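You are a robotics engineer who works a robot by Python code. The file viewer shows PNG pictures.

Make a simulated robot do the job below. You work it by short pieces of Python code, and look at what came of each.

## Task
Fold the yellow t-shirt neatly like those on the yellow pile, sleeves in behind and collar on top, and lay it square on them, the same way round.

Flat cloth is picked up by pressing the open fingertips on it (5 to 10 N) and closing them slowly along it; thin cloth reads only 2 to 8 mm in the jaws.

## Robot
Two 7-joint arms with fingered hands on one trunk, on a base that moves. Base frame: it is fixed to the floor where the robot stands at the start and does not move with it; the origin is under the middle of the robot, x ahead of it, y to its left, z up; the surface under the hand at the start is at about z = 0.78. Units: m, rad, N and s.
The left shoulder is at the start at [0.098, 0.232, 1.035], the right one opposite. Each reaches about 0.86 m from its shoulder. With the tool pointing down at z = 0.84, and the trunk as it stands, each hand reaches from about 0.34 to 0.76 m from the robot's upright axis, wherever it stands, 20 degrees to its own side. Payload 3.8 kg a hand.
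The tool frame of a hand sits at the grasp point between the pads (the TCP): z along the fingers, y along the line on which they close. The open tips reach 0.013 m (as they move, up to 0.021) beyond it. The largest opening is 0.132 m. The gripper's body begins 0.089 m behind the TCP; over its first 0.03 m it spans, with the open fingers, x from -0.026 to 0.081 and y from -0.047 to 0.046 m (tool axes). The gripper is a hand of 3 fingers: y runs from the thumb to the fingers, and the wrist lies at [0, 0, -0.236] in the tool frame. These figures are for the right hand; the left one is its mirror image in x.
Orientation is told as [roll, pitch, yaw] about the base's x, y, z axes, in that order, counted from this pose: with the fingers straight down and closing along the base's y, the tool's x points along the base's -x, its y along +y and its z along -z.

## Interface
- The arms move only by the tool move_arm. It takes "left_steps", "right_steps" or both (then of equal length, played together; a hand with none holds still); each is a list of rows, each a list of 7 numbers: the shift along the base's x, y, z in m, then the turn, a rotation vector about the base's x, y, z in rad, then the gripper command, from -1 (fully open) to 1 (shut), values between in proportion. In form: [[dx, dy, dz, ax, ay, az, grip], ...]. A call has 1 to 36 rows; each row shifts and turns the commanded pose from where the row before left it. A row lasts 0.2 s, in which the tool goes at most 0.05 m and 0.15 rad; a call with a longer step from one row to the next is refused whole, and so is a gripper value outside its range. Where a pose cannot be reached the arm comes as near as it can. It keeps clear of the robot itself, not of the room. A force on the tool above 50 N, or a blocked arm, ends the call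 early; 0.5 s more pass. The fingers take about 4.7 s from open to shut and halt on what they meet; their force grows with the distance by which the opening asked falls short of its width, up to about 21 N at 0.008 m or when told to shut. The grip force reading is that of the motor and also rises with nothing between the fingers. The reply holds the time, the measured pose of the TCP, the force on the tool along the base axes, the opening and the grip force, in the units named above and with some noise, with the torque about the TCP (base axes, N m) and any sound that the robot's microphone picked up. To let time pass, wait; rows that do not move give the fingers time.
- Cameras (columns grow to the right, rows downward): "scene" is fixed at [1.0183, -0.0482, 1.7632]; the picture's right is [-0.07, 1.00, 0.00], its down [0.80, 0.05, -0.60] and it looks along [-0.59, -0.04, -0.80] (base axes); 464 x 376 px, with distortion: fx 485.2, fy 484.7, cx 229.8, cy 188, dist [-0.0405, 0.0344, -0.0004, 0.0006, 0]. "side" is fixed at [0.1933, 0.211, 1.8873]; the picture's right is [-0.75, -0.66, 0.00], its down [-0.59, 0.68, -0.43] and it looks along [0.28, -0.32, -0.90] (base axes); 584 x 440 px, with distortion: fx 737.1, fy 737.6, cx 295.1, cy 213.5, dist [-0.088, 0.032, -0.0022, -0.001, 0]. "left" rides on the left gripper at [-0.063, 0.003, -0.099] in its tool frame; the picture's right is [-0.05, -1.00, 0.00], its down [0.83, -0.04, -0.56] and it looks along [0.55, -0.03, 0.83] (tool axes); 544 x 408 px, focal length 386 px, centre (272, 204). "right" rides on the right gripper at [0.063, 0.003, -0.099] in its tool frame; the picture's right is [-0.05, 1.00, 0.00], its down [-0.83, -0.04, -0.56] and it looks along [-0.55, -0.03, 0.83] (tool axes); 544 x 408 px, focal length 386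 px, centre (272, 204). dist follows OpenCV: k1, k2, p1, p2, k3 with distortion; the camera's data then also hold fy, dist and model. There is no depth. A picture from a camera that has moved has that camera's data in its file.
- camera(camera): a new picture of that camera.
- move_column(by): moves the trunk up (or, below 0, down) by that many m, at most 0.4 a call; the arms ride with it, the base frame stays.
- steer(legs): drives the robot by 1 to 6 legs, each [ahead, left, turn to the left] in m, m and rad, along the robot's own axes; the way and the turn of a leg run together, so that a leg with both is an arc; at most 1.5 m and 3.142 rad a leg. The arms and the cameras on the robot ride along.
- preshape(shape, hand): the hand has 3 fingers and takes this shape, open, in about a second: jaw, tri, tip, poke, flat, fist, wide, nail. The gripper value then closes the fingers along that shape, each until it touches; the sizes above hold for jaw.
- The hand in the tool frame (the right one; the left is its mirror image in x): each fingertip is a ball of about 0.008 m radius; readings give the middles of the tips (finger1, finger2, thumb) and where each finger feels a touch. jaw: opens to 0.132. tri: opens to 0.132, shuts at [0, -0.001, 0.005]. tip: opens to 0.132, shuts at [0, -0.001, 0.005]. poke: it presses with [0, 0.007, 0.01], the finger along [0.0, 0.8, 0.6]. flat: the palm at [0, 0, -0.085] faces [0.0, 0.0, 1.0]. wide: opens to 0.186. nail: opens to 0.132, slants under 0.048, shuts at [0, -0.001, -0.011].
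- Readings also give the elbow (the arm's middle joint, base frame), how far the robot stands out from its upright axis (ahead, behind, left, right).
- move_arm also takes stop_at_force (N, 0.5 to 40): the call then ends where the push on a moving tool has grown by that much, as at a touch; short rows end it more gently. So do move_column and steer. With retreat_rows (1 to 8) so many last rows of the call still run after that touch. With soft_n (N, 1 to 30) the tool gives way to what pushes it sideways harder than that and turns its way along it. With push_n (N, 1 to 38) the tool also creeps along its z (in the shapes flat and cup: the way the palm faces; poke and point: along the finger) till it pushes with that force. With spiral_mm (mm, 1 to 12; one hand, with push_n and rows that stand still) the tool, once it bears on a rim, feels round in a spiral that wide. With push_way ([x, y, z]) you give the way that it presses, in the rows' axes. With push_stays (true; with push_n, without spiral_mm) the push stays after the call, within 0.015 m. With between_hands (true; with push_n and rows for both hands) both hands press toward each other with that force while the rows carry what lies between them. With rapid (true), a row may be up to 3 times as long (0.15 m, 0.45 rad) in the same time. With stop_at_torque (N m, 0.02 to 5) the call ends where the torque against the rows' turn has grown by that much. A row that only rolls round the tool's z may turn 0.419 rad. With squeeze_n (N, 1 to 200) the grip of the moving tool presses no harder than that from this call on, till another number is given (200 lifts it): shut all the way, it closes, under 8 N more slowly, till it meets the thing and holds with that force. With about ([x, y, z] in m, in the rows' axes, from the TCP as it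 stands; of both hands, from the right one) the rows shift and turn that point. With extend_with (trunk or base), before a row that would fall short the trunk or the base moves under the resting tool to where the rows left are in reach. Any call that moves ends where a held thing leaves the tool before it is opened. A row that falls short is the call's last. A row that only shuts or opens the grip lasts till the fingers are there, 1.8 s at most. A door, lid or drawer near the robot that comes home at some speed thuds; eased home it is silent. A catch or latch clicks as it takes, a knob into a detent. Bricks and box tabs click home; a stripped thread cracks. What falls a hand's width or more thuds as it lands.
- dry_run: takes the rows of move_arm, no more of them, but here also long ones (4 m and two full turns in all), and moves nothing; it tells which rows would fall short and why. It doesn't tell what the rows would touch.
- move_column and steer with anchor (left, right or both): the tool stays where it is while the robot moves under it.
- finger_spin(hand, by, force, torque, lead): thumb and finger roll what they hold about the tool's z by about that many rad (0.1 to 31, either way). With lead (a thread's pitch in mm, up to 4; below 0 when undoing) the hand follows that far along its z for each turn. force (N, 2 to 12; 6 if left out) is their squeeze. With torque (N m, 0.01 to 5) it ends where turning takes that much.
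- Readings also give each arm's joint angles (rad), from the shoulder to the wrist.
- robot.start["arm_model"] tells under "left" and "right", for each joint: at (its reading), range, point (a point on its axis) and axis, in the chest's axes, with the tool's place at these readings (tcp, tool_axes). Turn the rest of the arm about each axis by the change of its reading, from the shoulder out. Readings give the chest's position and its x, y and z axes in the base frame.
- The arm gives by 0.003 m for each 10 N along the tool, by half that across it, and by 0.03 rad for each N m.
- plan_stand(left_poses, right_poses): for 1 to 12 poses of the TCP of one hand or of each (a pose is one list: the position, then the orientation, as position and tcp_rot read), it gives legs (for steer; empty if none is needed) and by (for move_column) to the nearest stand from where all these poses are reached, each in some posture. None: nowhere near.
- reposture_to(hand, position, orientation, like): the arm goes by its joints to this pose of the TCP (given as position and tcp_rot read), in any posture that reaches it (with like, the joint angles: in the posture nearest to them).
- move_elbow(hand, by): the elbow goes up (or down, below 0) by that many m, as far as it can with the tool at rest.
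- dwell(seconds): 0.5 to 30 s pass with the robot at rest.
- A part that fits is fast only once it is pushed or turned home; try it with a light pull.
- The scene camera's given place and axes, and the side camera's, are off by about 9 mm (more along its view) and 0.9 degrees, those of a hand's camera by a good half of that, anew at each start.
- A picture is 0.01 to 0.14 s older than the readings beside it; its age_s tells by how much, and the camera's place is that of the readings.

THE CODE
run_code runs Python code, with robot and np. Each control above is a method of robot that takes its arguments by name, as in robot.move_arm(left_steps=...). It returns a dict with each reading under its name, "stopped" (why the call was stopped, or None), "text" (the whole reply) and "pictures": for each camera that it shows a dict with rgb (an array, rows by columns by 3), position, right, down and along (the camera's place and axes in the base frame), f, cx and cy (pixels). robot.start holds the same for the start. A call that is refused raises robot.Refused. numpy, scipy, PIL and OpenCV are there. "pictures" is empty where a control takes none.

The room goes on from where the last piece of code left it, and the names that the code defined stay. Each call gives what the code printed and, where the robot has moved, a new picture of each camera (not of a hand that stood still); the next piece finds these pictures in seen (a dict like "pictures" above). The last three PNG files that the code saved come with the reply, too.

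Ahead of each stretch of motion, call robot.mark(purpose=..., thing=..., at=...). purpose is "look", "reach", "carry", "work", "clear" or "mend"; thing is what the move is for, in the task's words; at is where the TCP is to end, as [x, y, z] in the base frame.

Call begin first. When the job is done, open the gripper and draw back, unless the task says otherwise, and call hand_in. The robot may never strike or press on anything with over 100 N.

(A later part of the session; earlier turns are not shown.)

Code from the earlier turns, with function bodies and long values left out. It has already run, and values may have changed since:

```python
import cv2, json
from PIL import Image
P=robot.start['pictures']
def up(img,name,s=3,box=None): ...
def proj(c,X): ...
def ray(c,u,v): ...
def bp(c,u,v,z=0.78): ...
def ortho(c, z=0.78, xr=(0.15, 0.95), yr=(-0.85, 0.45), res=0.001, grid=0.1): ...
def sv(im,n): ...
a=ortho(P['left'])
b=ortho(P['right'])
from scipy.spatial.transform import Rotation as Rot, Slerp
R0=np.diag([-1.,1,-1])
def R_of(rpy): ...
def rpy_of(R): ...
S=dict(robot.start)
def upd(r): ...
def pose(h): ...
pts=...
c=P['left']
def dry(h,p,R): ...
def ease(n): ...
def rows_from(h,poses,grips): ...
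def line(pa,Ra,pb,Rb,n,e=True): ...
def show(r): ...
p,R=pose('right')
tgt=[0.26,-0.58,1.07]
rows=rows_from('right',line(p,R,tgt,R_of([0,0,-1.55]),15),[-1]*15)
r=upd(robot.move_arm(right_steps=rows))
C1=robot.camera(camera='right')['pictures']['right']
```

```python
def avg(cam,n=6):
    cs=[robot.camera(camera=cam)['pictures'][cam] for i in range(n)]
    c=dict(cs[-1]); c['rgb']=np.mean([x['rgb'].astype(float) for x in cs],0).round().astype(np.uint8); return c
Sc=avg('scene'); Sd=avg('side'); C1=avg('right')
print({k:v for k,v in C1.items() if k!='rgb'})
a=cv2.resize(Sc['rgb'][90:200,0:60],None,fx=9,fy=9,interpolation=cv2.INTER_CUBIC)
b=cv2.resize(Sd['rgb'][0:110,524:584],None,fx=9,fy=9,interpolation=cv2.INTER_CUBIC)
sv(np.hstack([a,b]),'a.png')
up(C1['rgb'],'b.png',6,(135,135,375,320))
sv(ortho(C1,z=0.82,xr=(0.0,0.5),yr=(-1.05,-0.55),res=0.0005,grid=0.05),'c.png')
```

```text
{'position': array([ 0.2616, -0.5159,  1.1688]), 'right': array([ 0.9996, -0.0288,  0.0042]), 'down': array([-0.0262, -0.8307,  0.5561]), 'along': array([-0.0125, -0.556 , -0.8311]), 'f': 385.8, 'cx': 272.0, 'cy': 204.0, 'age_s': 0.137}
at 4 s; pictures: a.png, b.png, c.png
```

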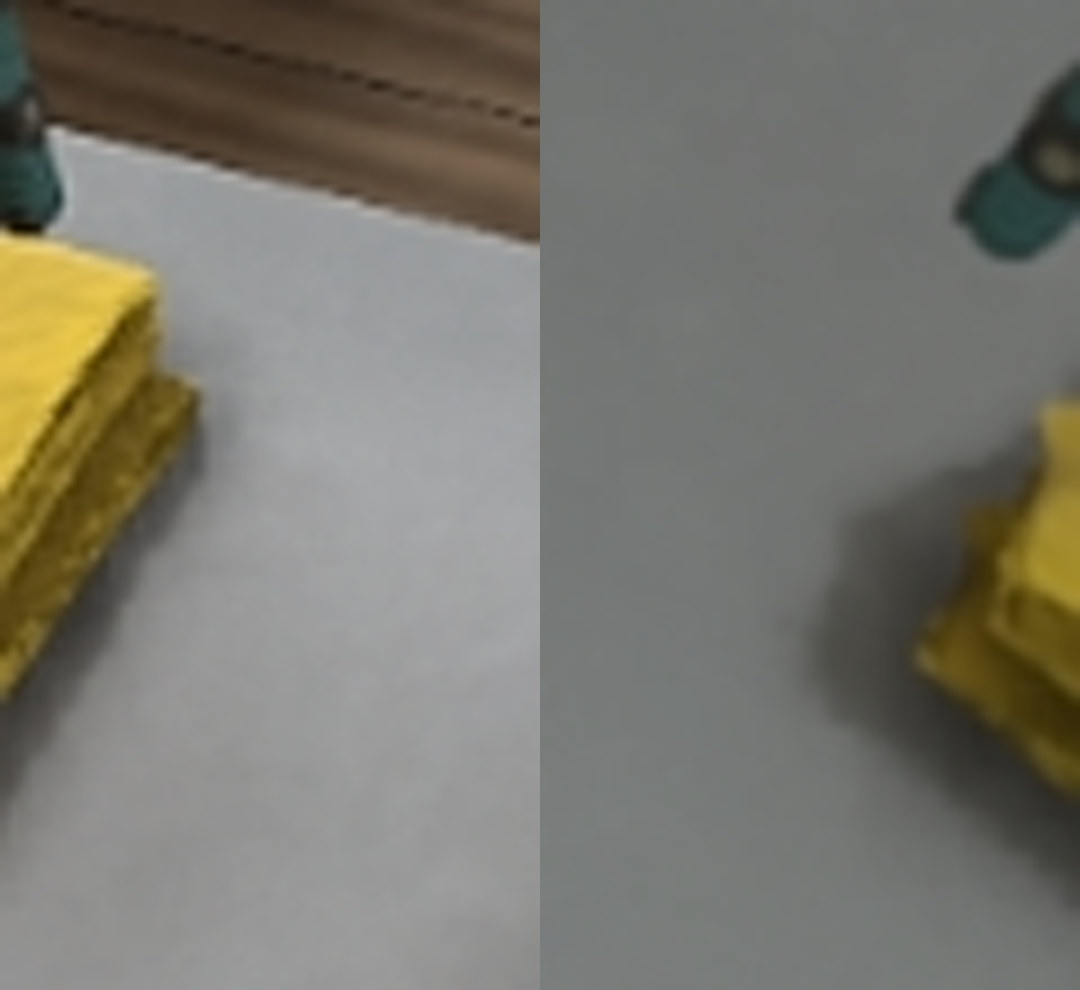

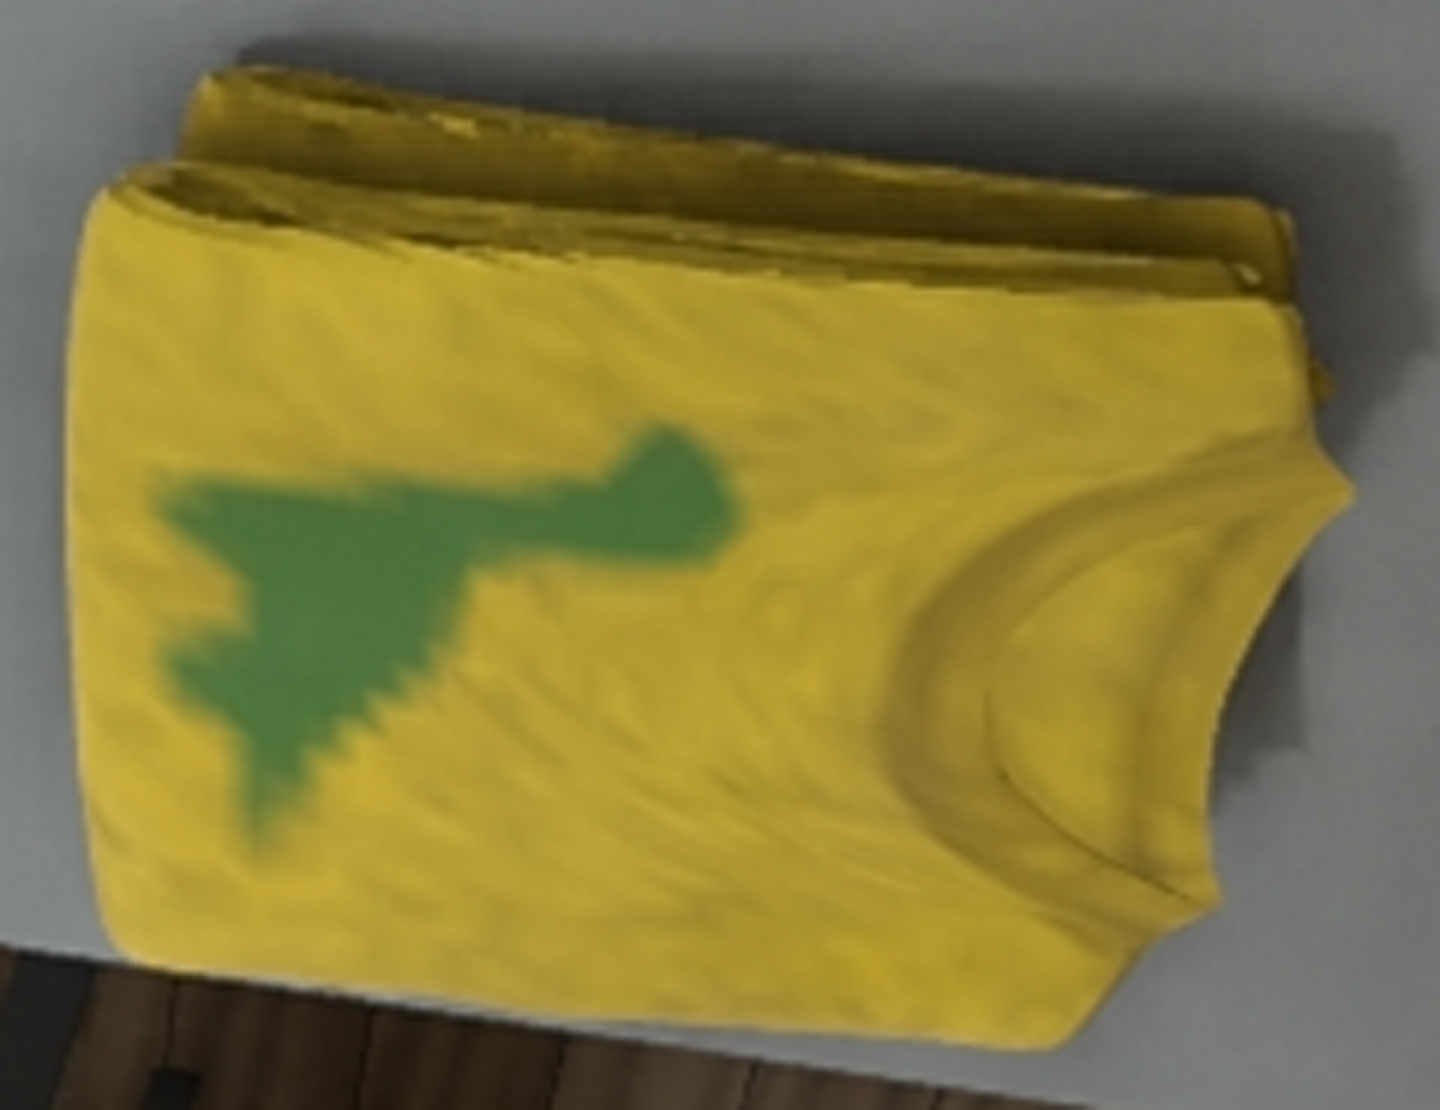

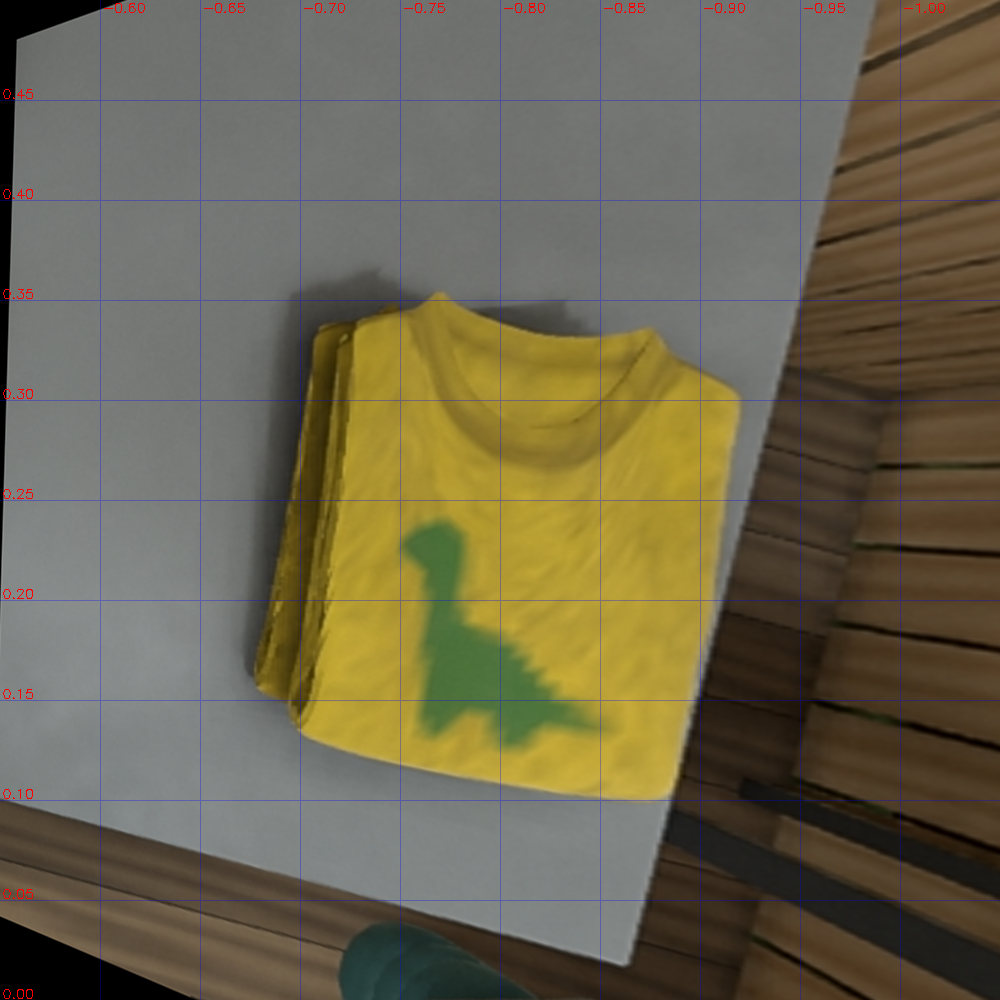

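```python
def tri(obs):
    A=np.zeros((3,3));b=np.zeros(3)
    for c,(u,v) in obs:
        d=ray(c,u,v); M=np.eye(3)-np.outer(d,d); A+=M; b+=M@c['position']
    X=np.linalg.solve(A,b)
    return X,[np.round(proj(c,X)-np.array(uv),1) for c,uv in obs]
print(tri([(Sc,(16.2,120.1)),(C1,(151.2,167))]))
print(tri([(Sd,(524+(1045-540)/9-.5,405/9-.5)),(C1,(135+1357/6-.5,135+490/6-.5))]))
O=np.array([0.490,-0.363]); hb=np.radians(-14.1)
B=np.array([np.cos(hb),np.sin(hb)]); A=np.array([-B[1],B[0]])
def W(a,b,z): return np.array([*(O+a*A+b*B),z])
def AB(X): d=np.array(X)[:2]-O; return np.array([d@A,d@B])
def gv(w): return float(1-2*w/0.132)
def yawR(deg,roll=0,pitch=0): return R_of([roll,pitch,np.radians(deg)])
pl,Rl=pose('left'); pr,Rr=pose('right')
gl=W(0.338,-0.228,0.86); gr=W(0.029,-0.147,0.86)
n=16
L=line(pl,Rl,gl,yawR(-110),n); Rw=line(pr,Rr,gr,yawR(-50),n)
gs=list(np.linspace(-1,gv(0.036),n+1)[1:])
rl=rows_from('left',L,gs); rr=rows_from('right',Rw,gs)
print(gl,gr)
extraL=[[0,0,-0.07,0,0,0,0.4],[*(W(0.338,-0.094,0.92)-W(0.338,-0.228,0.79)),0,0,0,.4],[*(W(0.338,0.04,0.80)-W(0.338,-0.094,0.92)),0,0,0,.4]]
extraR=[[0,0,-0.07,0,0,0,0.4],[*(W(0.03,-0.094,0.85)-W(0.03,-0.147,0.79)),0,0,0,.4],[*(W(0.03,-0.04,0.80)-W(0.03,-0.094,0.85)),0,0,0,.4]]
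print(robot.dry_run(left_steps=rl+extraL,right_steps=rr+extraR)['text'])
```

```text
(array([ 0.13731921, -0.68995218,  0.82921225]), [array([-1.9, -0.2]), array([-1.5, -4.6])])
(array([ 0.35801721, -0.77607653,  0.81124122]), [array([0.2, 0.7]), array([1. , 0.8])])
[0.35121105 0.02036096 0.86      ] [ 0.35449365 -0.2990623   0.86      ]
every row is in reach
left fingertips at the last pose, as now bent (base frame): [[0.677, -0.081, 0.795], [0.685, -0.059, 0.795], [0.541, -0.019, 0.796]]
right fingertips at the last pose, as now bent (base frame): [[0.508, -0.268, 0.795], [0.523, -0.287, 0.795], [0.401, -0.373, 0.796]]
at 4 s; pictures: scene, side
```

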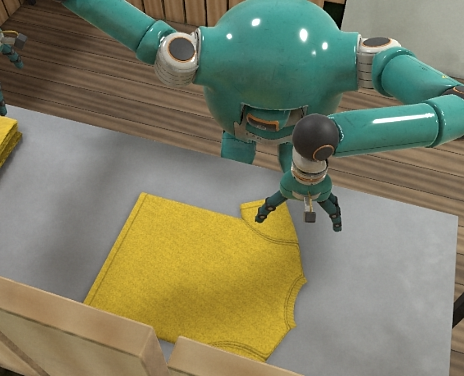

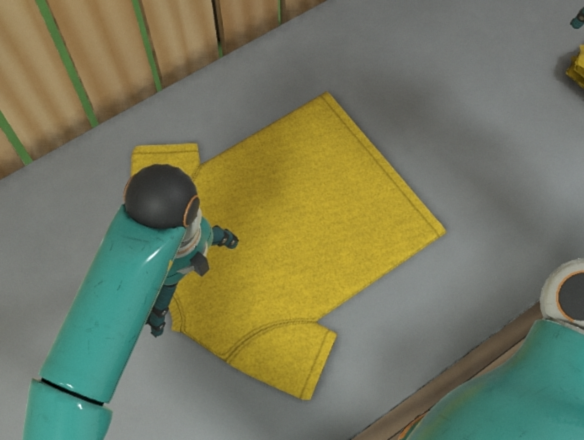

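```python
gl=W(0.338,-0.228,0.84); gr=W(0.029,-0.147,0.84)
n=18
L=line(pl,Rl,gl,yawR(-110),n); Rw=line(pr,Rr,gr,yawR(-50),n)
gs=list(np.linspace(-1,gv(0.036),n+1)[1:])
robot.mark(purpose='reach',thing='yellow t-shirt, near sleeve and near hem corner',at=list(gl))
r=upd(robot.move_arm(left_steps=rows_from('left',L,gs),right_steps=rows_from('right',Rw,gs))); print(r['text'])
HIST=[]
def snap(tag,n=4):
    d={k:avg(k,n) for k in ['scene','side','left','right']}; d['S']={k:v for k,v in S.items()}; d['tag']=tag; HIST.append(d); return d
H=snap('hover1')
sv(np.hstack([cv2.resize(H[k]['rgb'],None,fx=1.7,fy=1.7,interpolation=cv2.INTER_CUBIC) for k in ['left','right']]),'a.png')
```

```text
time_s: 7.6
left_position: [0.352, 0.0204, 0.8395]
left_tcp_rot: [0.002, 0.006, -1.916]
left_contact_force: [-0.1, -0.1, -0.1]
left_torque: [0.02, -0.02, 0.0]
left_width: 0.0352
left_finger_force: 0.0
left_shape: jaw
left_fingertips: [[-0.0124, 0.0263, 0.0051], [0.0122, 0.0268, 0.0051], [-0.0003, -0.0234, 0.0042]]
left_joint angles: [2.168, 0.824, -1.281, 2.203, -1.403, 1.552, -1.625]
left_elbow: [0.4089, 0.3129, 1.078]
right_position: [0.3551, -0.2989, 0.8403]
right_tcp_rot: [-0.007, -0.002, -0.874]
right_contact_force: [0.1, -0.1, -0.1]
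right_torque: [0.01, 0.02, 0.0]
right_width: 0.0362
right_finger_force: 0.0
right_shape: jaw
right_fingertips: [[0.0117, 0.0263, 0.0049], [-0.012, 0.0253, 0.0057], [0.0002, -0.0265, 0.0044]]
right_joint angles: [1.658, 1.857, -0.958, 2.429, 1.831, -1.473, 0.339]
right_elbow: [0.18, -0.5378, 1.1]
left joints allow a turn about the tool's z of: [1.396, -4.712]
right joints allow a turn about the tool's z of: [2.618, -3.316]
trunk travel left (down, up): [-0.323, 0.159]
robot x, y, heading: [0.0017, 0.0006, 0.001]
stands out: [0.47, 0.28, 0.37, 0.61]
chest position: [0.0519, 0.0, 1.0199]
chest axes: [[0.8546, 0.0, -0.5193], [0.0, 1.0, 0.0], [0.5193, 0.0, 0.8546]]
at 8 s; pictures: scene, right, left, side, a.png
```

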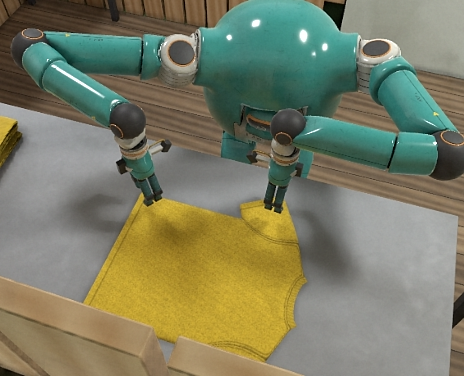

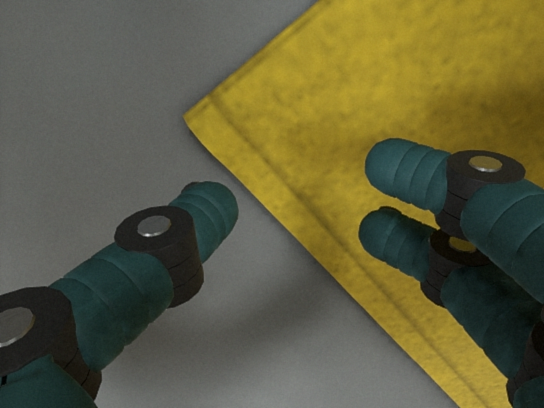

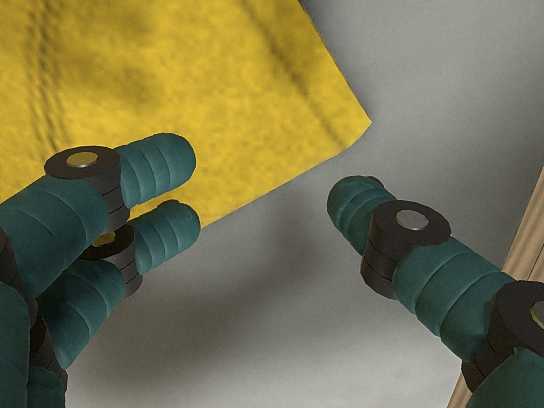

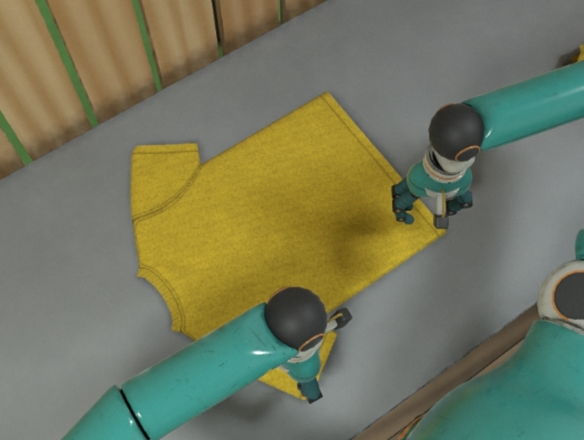

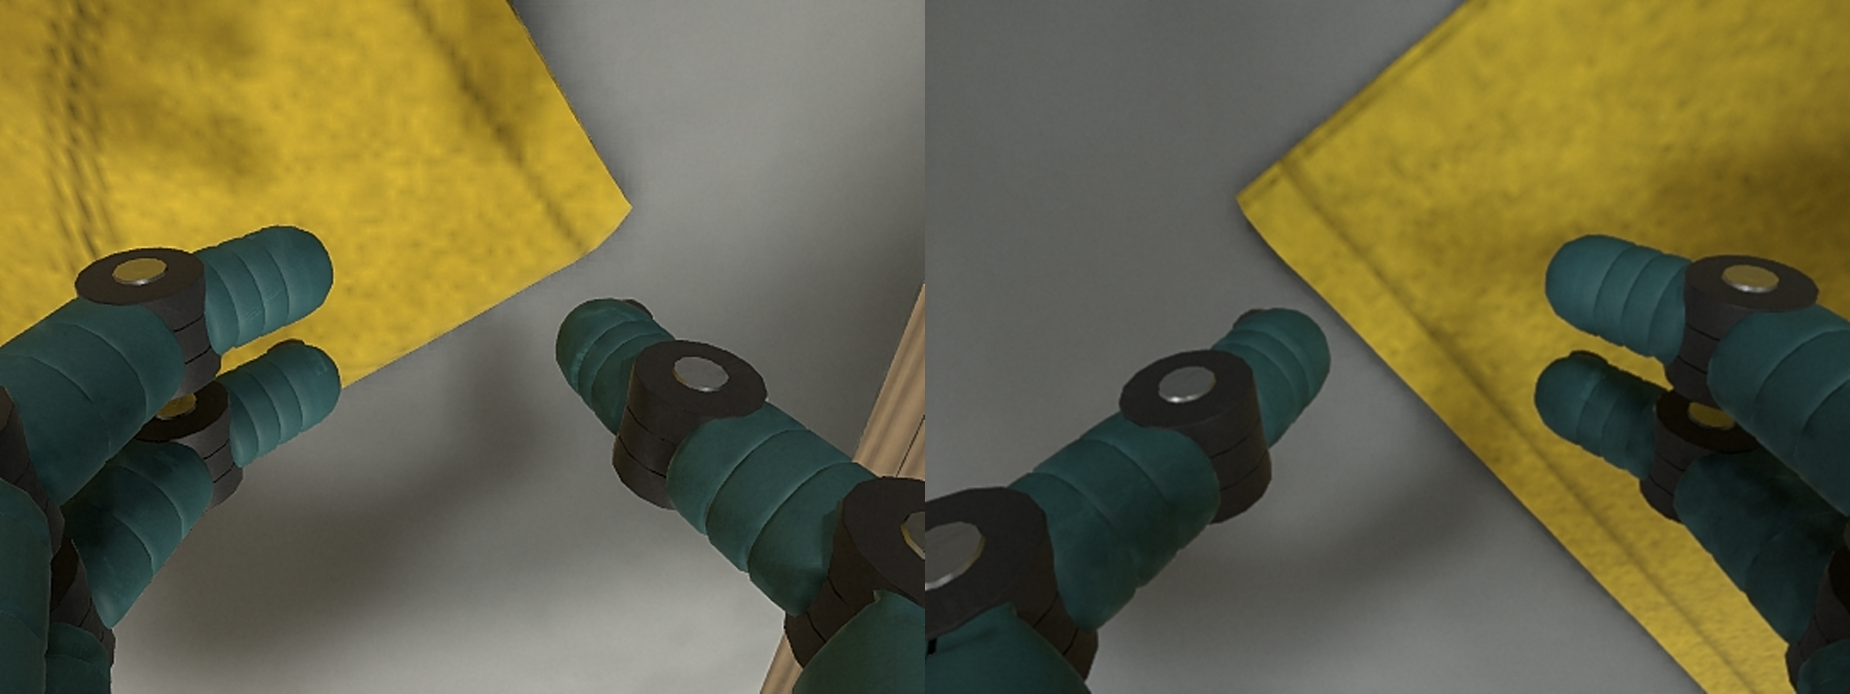

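```python
def tips(h,St=None):
    St=St or S
    p=np.array(St[h+'_position']);R=R_of(St[h+'_tcp_rot'])
    return np.array([p+R@np.array(t) for t in St[h+'_fingertips']])
def overlay(H,h,s=1.7,z=0.783):
    c=H[h]; im=cv2.resize(c['rgb'],None,fx=s,fy=s,interpolation=cv2.INTER_CUBIC)
    for T in tips(h,H['S']):
        uv=proj(c,T); d=(T-c['position'])@c['along']
        cv2.circle(im,tuple(int(x) for x in uv*s),int(c['f']*0.008/d*s),(255,0,0),1)
        G=T.copy();G[2]=z; uv=proj(c,G); cv2.circle(im,tuple(int(x) for x in uv*s),6,(0,0,255),2)
    return im
sv(np.hstack([overlay(H,'left'),overlay(H,'right')]),'a.png')
for z in (0.78,0.783):
    print('slv tip',bp(H['left'],372,122,z).round(4),AB(bp(H['left'],372,122,z)).round(4),'hem',bp(H['right'],183,117,z).round(4),AB(bp(H['right'],183,117,z)).round(4))
print(tri([(H['left'],(372,122)),(P['left'],(279,257))]))
ims=[]
for k in ['scene','side']:
    c=H[k]; s=3; im=cv2.resize(c['rgb'],None,fx=s,fy=s,interpolation=cv2.INTER_CUBIC)
    for h in ['left','right']:
        for T in tips(h): cv2.circle(im,tuple(int(x) for x in (proj(c,T)+.5)*s),3,(255,0,0),-1)
    sv(im,k+'.png')
```

```text
slv tip [0.3114 0.0342 0.78  ] [ 0.3418 -0.27  ] hem [ 0.324  -0.3197  0.78  ] [ 0.0015 -0.1716]
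slv tip [0.3118 0.0329 0.783 ] [ 0.3405 -0.2692] hem [ 0.3239 -0.3183  0.783 ] [ 0.0028 -0.172 ]
(array([0.31268151, 0.02969969, 0.79044369]), [array([0.6, 0.5]), array([ 0.3, -0.2])])
at 8 s; pictures: a.png, scene.png, side.png
```

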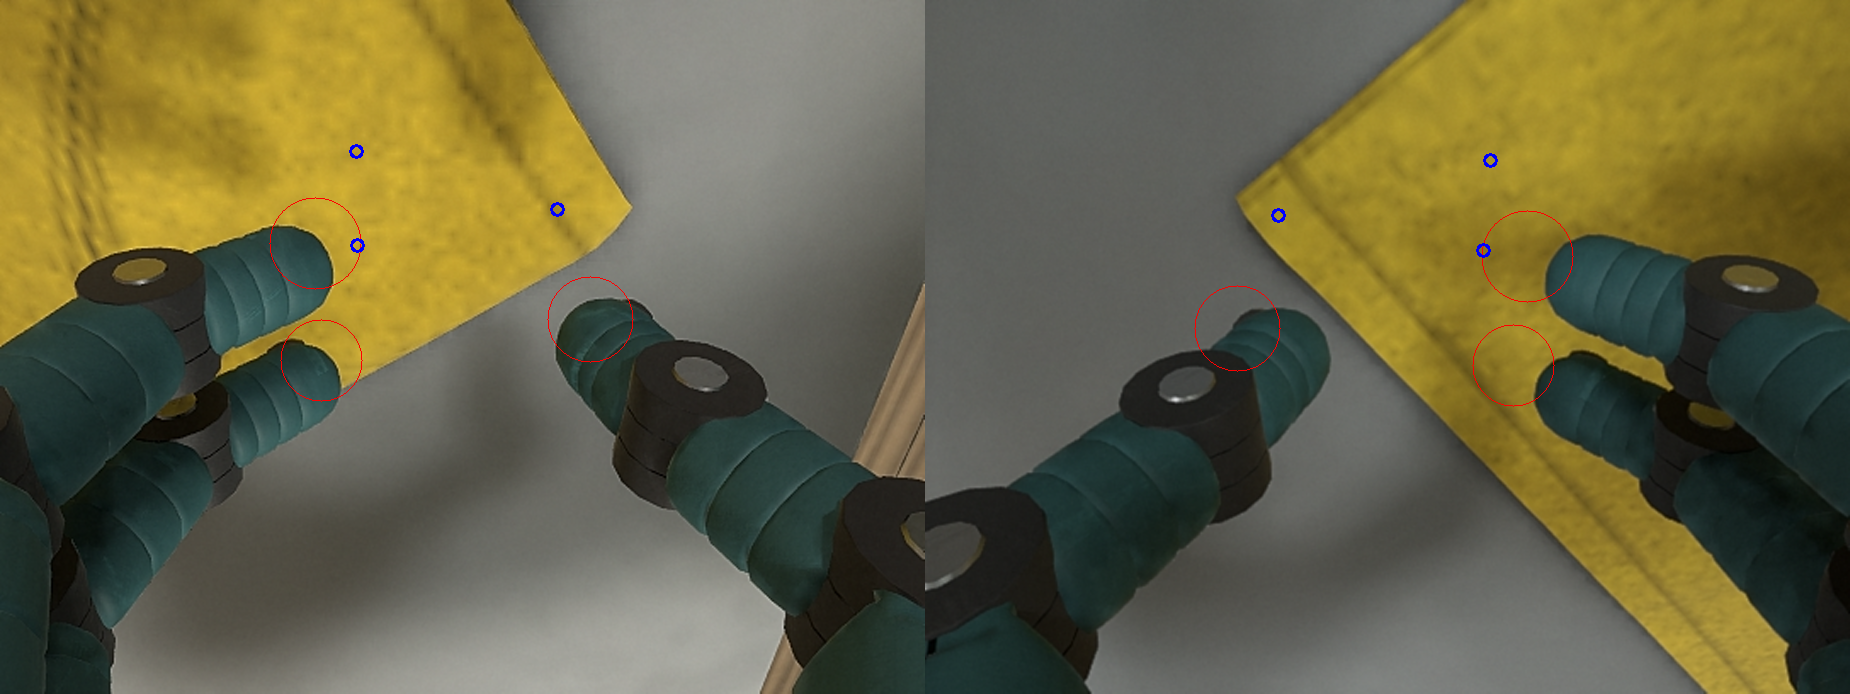

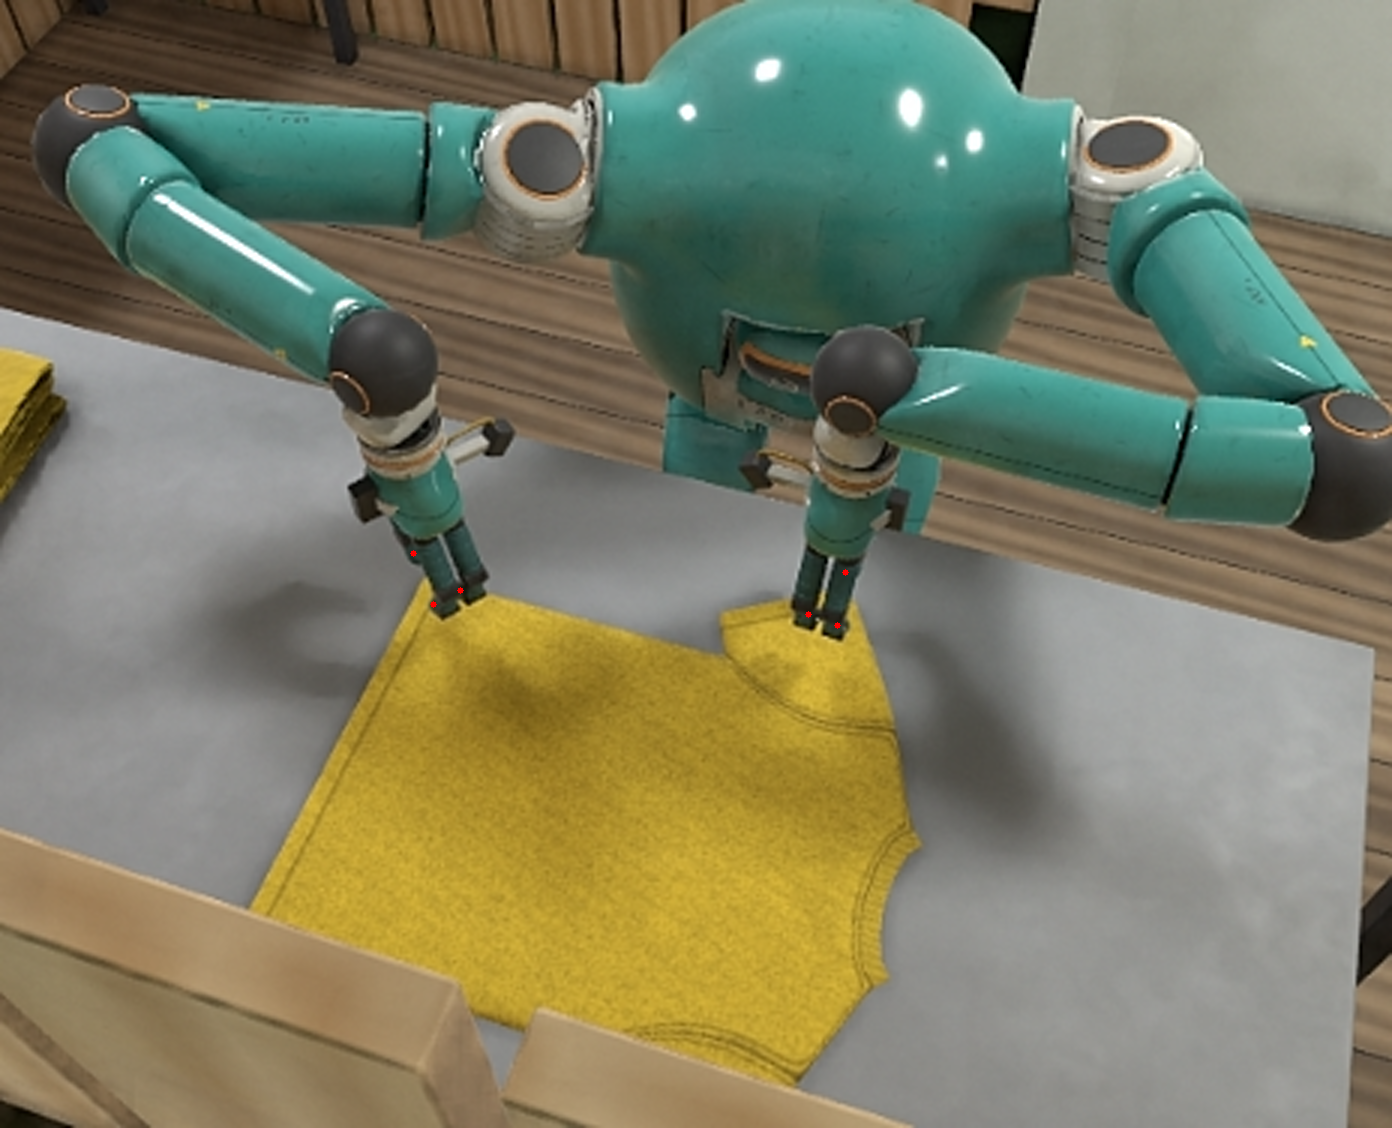

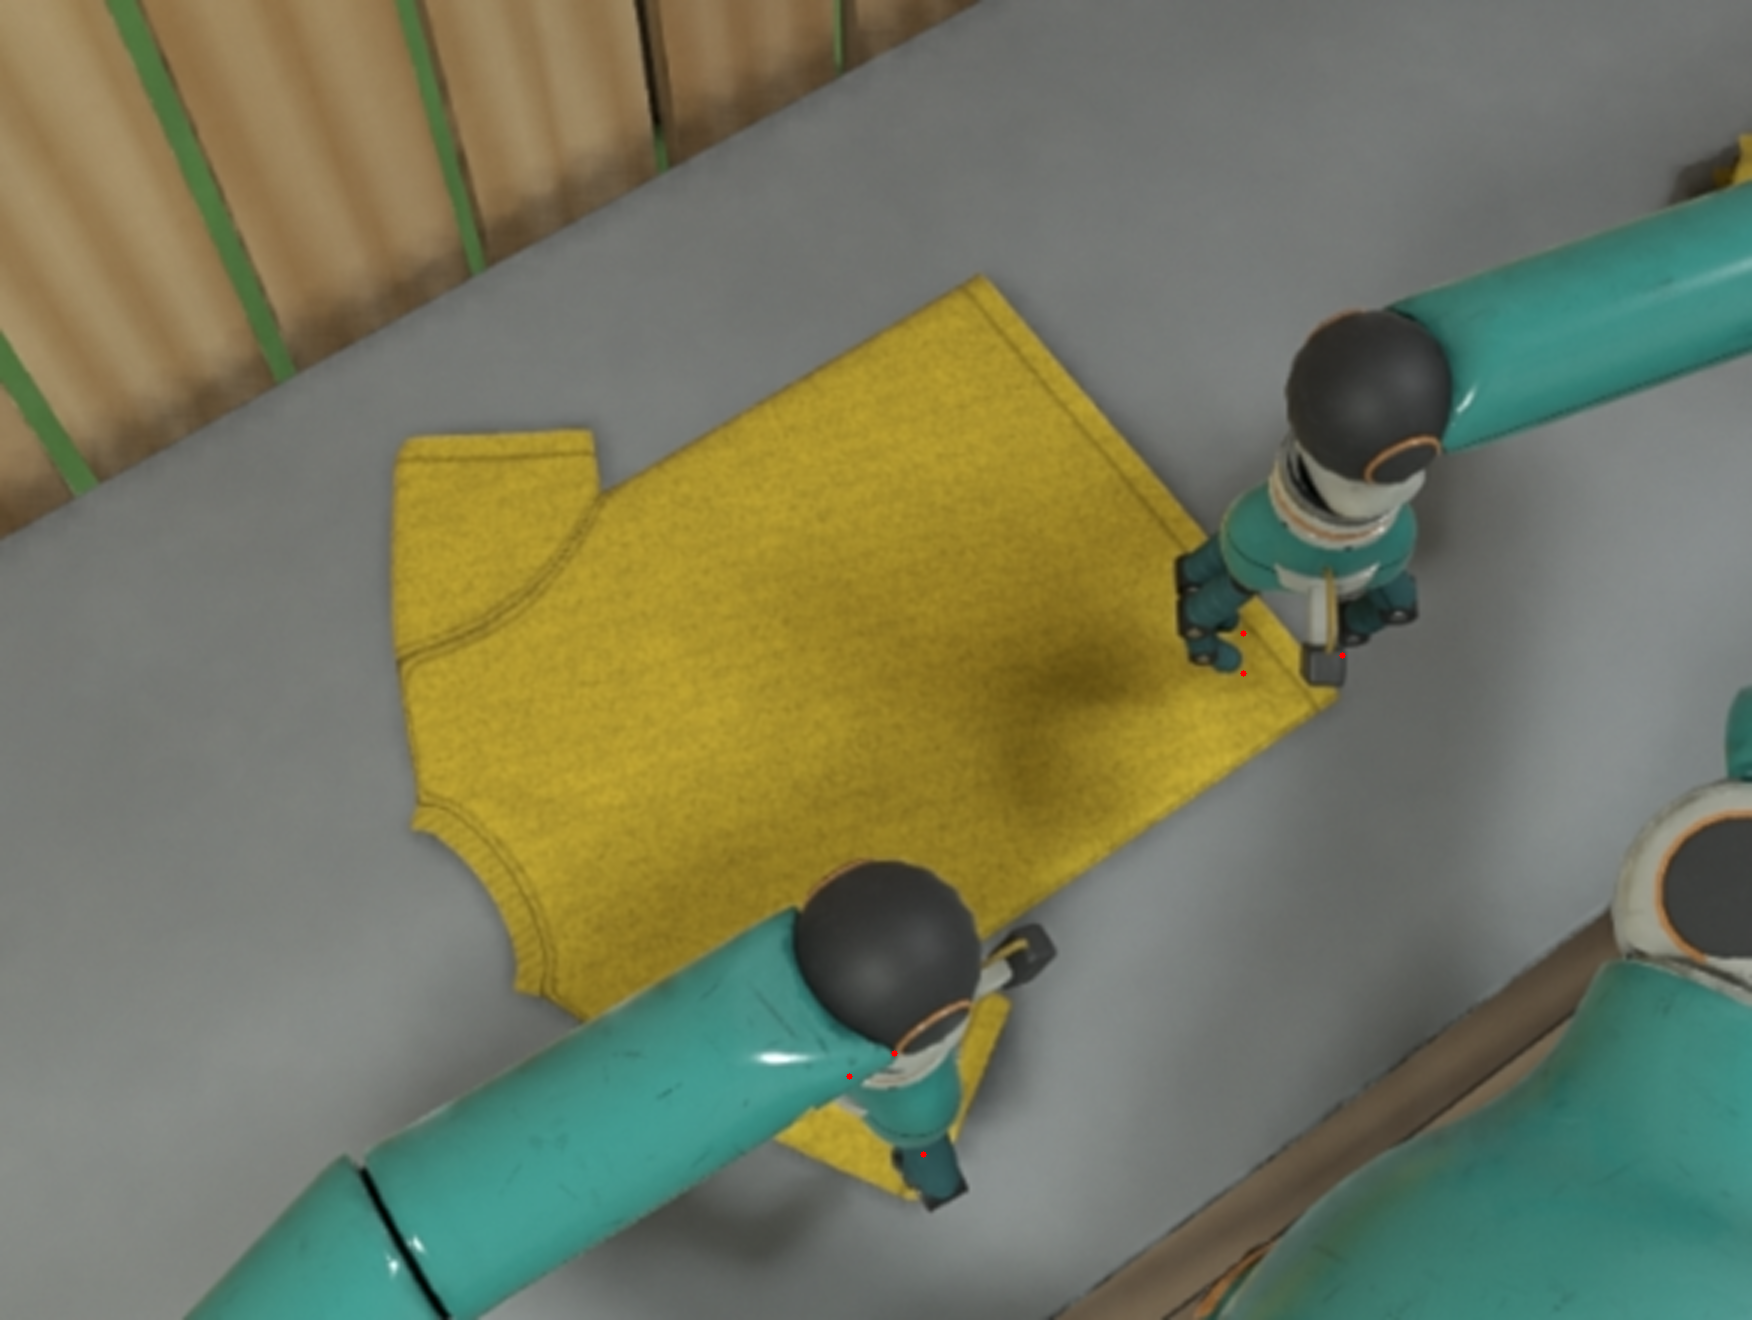

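```python
from scipy.optimize import least_squares
def corr(c,q):
    M=np.stack([c['right'],c['down'],c['along']],1)
    U,_,Vt=np.linalg.svd(M); M=U@Vt
    d=dict(c); d['position']=c['position']+M@q[:3]; M2=M@Rot.from_rotvec(q[3:6]).as_matrix()
    d['right'],d['down'],d['along']=M2[:,0],M2[:,1],M2[:,2]; return d
def px(uv,s): return ((uv[0]+.5)/s-.5,(uv[1]+.5)/s-.5)
OBS=[]
for k,uv in dict(hem_far=(982,273),pit_far=(601,495),slv_far_lo=(593,430),slv_far_hi=(404,438),neck_far=(412,828),neck_near=(516,990),sh_far=(398,662)).items(): OBS.append(('side',Sd,k,px(uv,3),1))
for k,uv in dict(hem_near=(1115,578),pit_near=(793,805),slv_near_lo=(843,836),slv_near_hi=(772,1000),sh_near=(565,903)).items(): OBS.append(('side',Sd,k,px(uv,2.5),1))
for k,uv in dict(hem_near=(425,577),pit_near=(724,657),slv_near_lo=(720,611),neck_near=(921,846),neck_far=(888,980),sh_near=(895,735),sh_far=(808,1072)).items(): OBS.append(('scene',Sc,k,px(uv,3),1))
for k,uv in dict(hem_far=(138,320),pit_far=(362,350),slv_far_lo=(343,369),slv_far_hi=(398,402),pit_near=(521,61),sh_far=(490,353)).items(): OBS.append(('right',P['right'],k,uv,2.5))
for k,uv in dict(pit_near=(392,199),slv_near_lo=(390,237),slv_near_hi=(279,257),sh_near=(240,130)).items(): OBS.append(('left',P['left'],k,uv,3))
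OBS+= [('left',H['left'],'slv_near_hi',(372,122),5),('right',H['right'],'hem_near',(183,117),5)]
OBS+= [('scene',Sc,'p1',(16.2,120.1),1.5),('right',C1,'p1',(151.2,167),3),('side',Sd,'p2',(579.6,44.5),1),('right',C1,'p2',(360.7,216.2),2)]
FIX=[]
t=tips('right',H['S']); FIX+=[('right',H['right'],t[0],(393,166),3),('right',H['right'],t[1],(383,232),3),('right',H['right'],t[2],(213,207),3)]
t=tips('left',H['S']); FIX+=[('left',H['left'],t[0],(169,160),3),('left',H['left'],t[1],(176,224),3),('left',H['left'],t[2],(352,202),3)]
t=tips('right',robot.start); FIX+=[('right',P['right'],t[1],(537,228),4),('right',P['right'],t[2],(49,213),4),('scene',Sc,t[2],px((387,476),3),1.5),('scene',Sc,t[1],px((594,498),3),1.5),('side',Sd,t[0],px((949,597),2.5),1.5),('side',Sd,t[1],px((915,571),2.5),1.5)]
t=tips('left',robot.start); FIX+=[('left',P['left'],t[1],(28,221),4),('left',P['left'],t[2],(513,209),4),('scene',Sc,t[2],px((779,655),3),1.5),('scene',Sc,t[0],px((1013,681),3),1.5)]
cams=['scene','side','left','right']
def solve(zprior=(0.782,0.005)):
    names=sorted(set(o[2] for o in OBS))
    X0=[]
    for nme in names:
        o=[o for o in OBS if o[2]==nme][0]; X0.append(bp(o[1],*o[3],z=0.82 if nme[0]=='p' and nme[1].isdigit() else 0.782))
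    def res(x,det=False):
        q={k:x[6*i:6*i+6] for i,k in enumerate(cams)}; z0=x[24]; X=x[25:].reshape(-1,3); out=[]
        for k,c,nme,uv,s in OBS:
            e=proj(corr(c,q[k]),X[names.index(nme)])-uv; out+=list(e/s)
            if det: print(k,nme,e.round(1))
        for k,c,T,uv,s in FIX:
            e=proj(corr(c,q[k]),T)-uv; out+=list(e/s)
            if det: print(k,'tip',e.round(1))
        for k in cams:
            f=1 if k in('scene','side') else 0.6
            out+=list(q[k][:3]/(0.008*f))+list(q[k][3:]/(0.012*f))
        for nme,Xi in zip(names,X):
            if not(nme[0]=='p' and nme[1].isdigit()): out.append((Xi[2]-z0)/0.001)
        out.append((z0-zprior[0])/zprior[1])
        return np.array(out)
    r=least_squares(res,np.r_[np.zeros(24),0.782,np.ravel(X0)],loss='soft_l1')
    res(r.x,True)
    return {k:r.x[6*i:6*i+6] for i,k in enumerate(cams)},r.x[24],dict(zip(names,r.x[25:].reshape(-1,3)))
Q,z0,PT=solve()
print({k:v.round(4) for k,v in Q.items()},z0)
for k,v in PT.items(): print(k,v.round(4),AB(v).round(4))
```

```text
side hem_far [-0.2 -0.2]
side pit_far [ 0.3 -0.4]
side slv_far_lo [-0.3  0.1]
side slv_far_hi [-0.2  0.4]
side neck_far [-0.  -0.3]
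side neck_near [ 0.1 -0.4]
side sh_far [0.2 1.3]
side hem_near [0.3 0.4]
side pit_near [-0.8 -0.4]
side slv_near_lo [0.5 0.1]
side slv_near_hi [ 0.3 -0.2]
side sh_near [-0.3 -0.3]
scene hem_near [ 0.1 -0.4]
scene pit_near [-0.  -0.8]
scene slv_near_lo [-0.1  1.4]
scene neck_near [ 0.6 -0.2]
scene neck_far [ 0.3 -0.3]
scene sh_near [ 0.1 -0.9]
scene sh_far [-2.6  1.9]
right hem_far [ 0.  -1.9]
right pit_far [3.2 0.2]
right slv_far_lo [-1.4 -1.2]
right slv_far_hi [-3.2 -0.1]
right pit_near [-0.6 -0.1]
right sh_far [ 1.8 -0.3]
left pit_near [-0.9  3.7]
left slv_near_lo [-1.7 -0.7]
left slv_near_hi [-1.3 -0.2]
left sh_near [-0.3  0. ]
left slv_near_hi [-0.2  1.3]
right hem_near [3.  3.9]
scene p1 [0.4 0. ]
right p1 [0.2 0.6]
side p2 [0.1 0.3]
right p2 [0.5 0.4]
right tip [ 0.5 -0.1]
right tip [-2.8 -0.5]
right tip [-1.4  1.1]
left tip [ 2.6 -4.7]
left tip [2.  2.1]
left tip [-7.9 -1.5]
right tip [ 1.9 -5.5]
right tip [0.5 1.8]
scene tip [-0.3  0.4]
scene tip [-0.2  0.7]
side tip [0.1 0.4]
side tip [-0.3  0. ]
left tip [-0.6 -0.1]
left tip [2.1 2.9]
scene tip [ 0.7 -0.4]
scene tip [-0.2  0.2]
{'scene': array([-0.0038,  0.001 , -0.003 ,  0.0011,  0.0004,  0.0051]), 'side': array([ 0.0025,  0.0005,  0.0122, -0.0049,  0.0076,  0.0052]), 'left': array([ 0.0031, -0.0044,  0.0067, -0.0024, -0.0076,  0.0049]), 'right': array([-0.0099, -0.0039,  0.0057,  0.0076,  0.0021, -0.0052])} 0.78247491905016
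hem_far [ 0.6385 -0.4049  0.7826] [-0.0044  0.1542]
hem_near [ 0.317  -0.3211  0.7824] [-0.0015 -0.178 ]
neck_far [0.6427 0.0603 0.7823] [0.4478 0.0449]
neck_near [0.5391 0.0869 0.7824] [ 0.4483 -0.062 ]
p1 [ 0.1307 -0.6904  0.8268] [-0.4051 -0.2687]
p2 [ 0.3397 -0.7484  0.8354] [-0.4104 -0.0519]
pit_far [ 0.7051 -0.1497  0.7823] [0.2592 0.1567]
pit_near [ 0.3802 -0.0675  0.7822] [ 0.2599 -0.1785]
sh_far [ 7.150e-01 -1.000e-04  7.828e-01] [0.4068 0.1298]
sh_near [0.444  0.0686 0.7823] [ 0.4074 -0.1498]
slv_far_hi [ 0.8159 -0.101   0.7826] [0.3335 0.2522]
slv_far_lo [ 0.7378 -0.1758  0.7826] [0.2419 0.1948]
slv_near_hi [0.3113 0.0312 0.7824] [ 0.3388 -0.2694]
slv_near_lo [ 0.3423 -0.0729  0.7828] [ 0.2454 -0.214 ]
at 8 s; pictures: none, as the robot has not moved
```

```python
def cc(c,k): return corr(c,Q[k])
hm=(PT['hem_far']+PT['hem_near'])[:2]/2; nk=(PT['neck_far']+PT['neck_near']+PT['slv_far_hi']+PT['slv_near_hi'])[:2]/4
A=(nk-hm)/np.linalg.norm(nk-hm); B=np.array([A[1],-A[0]]); O=hm.copy()
print(O,np.degrees(np.arctan2(B[1],B[0])))
for k,v in PT.items(): print(k,AB(v).round(4))
c=cc(C1,'right')
f6=lambda u,v:(135+(u+.5)/6-.5,135+(v+.5)/6-.5)
pp=dict(nl=f6(1357,490),nr=f6(1222,905),shl=f6(1295,303),shr=f6(1065,1050),fl=f6(92,200),fr=f6(115,958),fm=f6(68,560),ml=f6(700,275),mr=f6(600,1020))
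for z in (0.82,0.825,0.83,0.835):
    X={k:bp(c,*uv,z=z) for k,uv in pp.items()}
    d=lambda a,b: round(float(np.linalg.norm(X[a]-X[b])),4)
    print(z,'neck',d('nl','nr'),'w top',d('shl','shr'),'w mid',d('ml','mr'),'w bot',d('fl','fr'),'len sides',d('shl','fl'),d('shr','fr'),'len',np.linalg.norm((X['nl']+X['nr'])/2-X['fm']).round(4))
print('neck of the loose shirt',np.linalg.norm(PT['neck_far']-PT['neck_near']))
print({k:v.round(3) for k,v in X.items()})
def shirtview(c,z=0.783,ar=(-0.1,0.55),br=(-0.35,0.35),res=0.0007,lines=(0.094,)):
    bs=np.arange(br[1],br[0],-res); as_=np.arange(ar[1],ar[0],-res)
    AA,BB=np.meshgrid(as_,bs)
    XY=O+AA[...,None]*A+BB[...,None]*B
    uv=proj(c,np.concatenate([XY,np.full(AA.shape+(1,),z)],-1)).astype(np.float32)
    im=cv2.remap(np.ascontiguousarray(c['rgb']),uv[...,0],uv[...,1],cv2.INTER_CUBIC); ov=im.copy()
    for a in np.arange(np.ceil(ar[0]/.05)*.05,ar[1],.05):
        q=int(round((ar[1]-a)/res)); cv2.line(ov,(q,0),(q,im.shape[0]),(0,0,255),1)
        for I in(im,ov): cv2.putText(I,'%.2f'%a,(q+2,12),0,0.45,(255,0,0),1)
    for b in np.arange(np.ceil(br[0]/.05)*.05,br[1],.05):
        q=int(round((br[1]-b)/res)); cv2.line(ov,(0,q),(im.shape[1],q),(0,0,255),1)
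        for I in(im,ov): cv2.putText(I,'%.2f'%b,(2,q-2),0,0.45,(255,0,0),1)
    for l in lines:
        for b in(l,-l):
            q=int(round((br[1]-b)/res)); cv2.line(ov,(0,q),(im.shape[1],q),(255,0,0),2)
    return cv2.addWeighted(im,0.75,ov,0.25,0)
sv(np.hstack([shirtview(cc(H['scene'],'scene')),shirtview(cc(H['side'],'side'))]),'a.png')
for h in('left','right'): print(h,[AB(t).round(4) for t in tips(h)])
```

```text
[ 0.47774714 -0.36297804] -14.583341545782034
hem_far [-1.000e-04  1.661e-01]
hem_near [ 1.000e-04 -1.661e-01]
neck_far [0.4512 0.053 ]
neck_near [ 0.4509 -0.0539]
p1 [-0.4043 -0.2535]
p2 [-0.4077 -0.0365]
pit_far [0.2636 0.1663]
pit_near [ 0.2614 -0.1688]
sh_far [0.4109 0.1382]
sh_near [ 0.4092 -0.1414]
slv_far_hi [0.3387 0.2613]
slv_far_lo [0.2466 0.2046]
slv_near_hi [ 0.3396 -0.2604]
slv_near_lo [ 0.2467 -0.2042]
0.82 neck 0.1052 w top 0.189 w mid 0.1848 w bot 0.1803 len sides 0.2035 0.202 len 0.2312
0.825 neck 0.1037 w top 0.1863 w mid 0.1821 w bot 0.1776 len sides 0.2005 0.199 len 0.2278
0.83 neck 0.1022 w top 0.1835 w mid 0.1794 w bot 0.175 len sides 0.1975 0.1961 len 0.2244
0.835 neck 0.1006 w top 0.1807 w mid 0.1767 w bot 0.1723 len sides 0.1946 0.1931 len 0.221
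neck of the loose shirt 0.10694451549919452
{'nl': array([ 0.339, -0.748,  0.835]), 'nr': array([ 0.323, -0.847,  0.835]), 'shl': array([ 0.325, -0.71 ,  0.835]), 'shr': array([ 0.294, -0.888,  0.835]), 'fl': array([ 0.132, -0.686,  0.835]), 'fr': array([ 0.103, -0.856,  0.835]), 'fm': array([ 0.114, -0.757,  0.835]), 'ml': array([ 0.228, -0.703,  0.835]), 'mr': array([ 0.198, -0.877,  0.835])}
left [array([ 0.3247, -0.1931]), array([ 0.3491, -0.1904]), array([ 0.3412, -0.2415])]
right [array([ 0.0593, -0.1291]), array([ 0.0447, -0.1104]), array([ 0.0096, -0.1504])]
at 8 s; pictures: a.png
```

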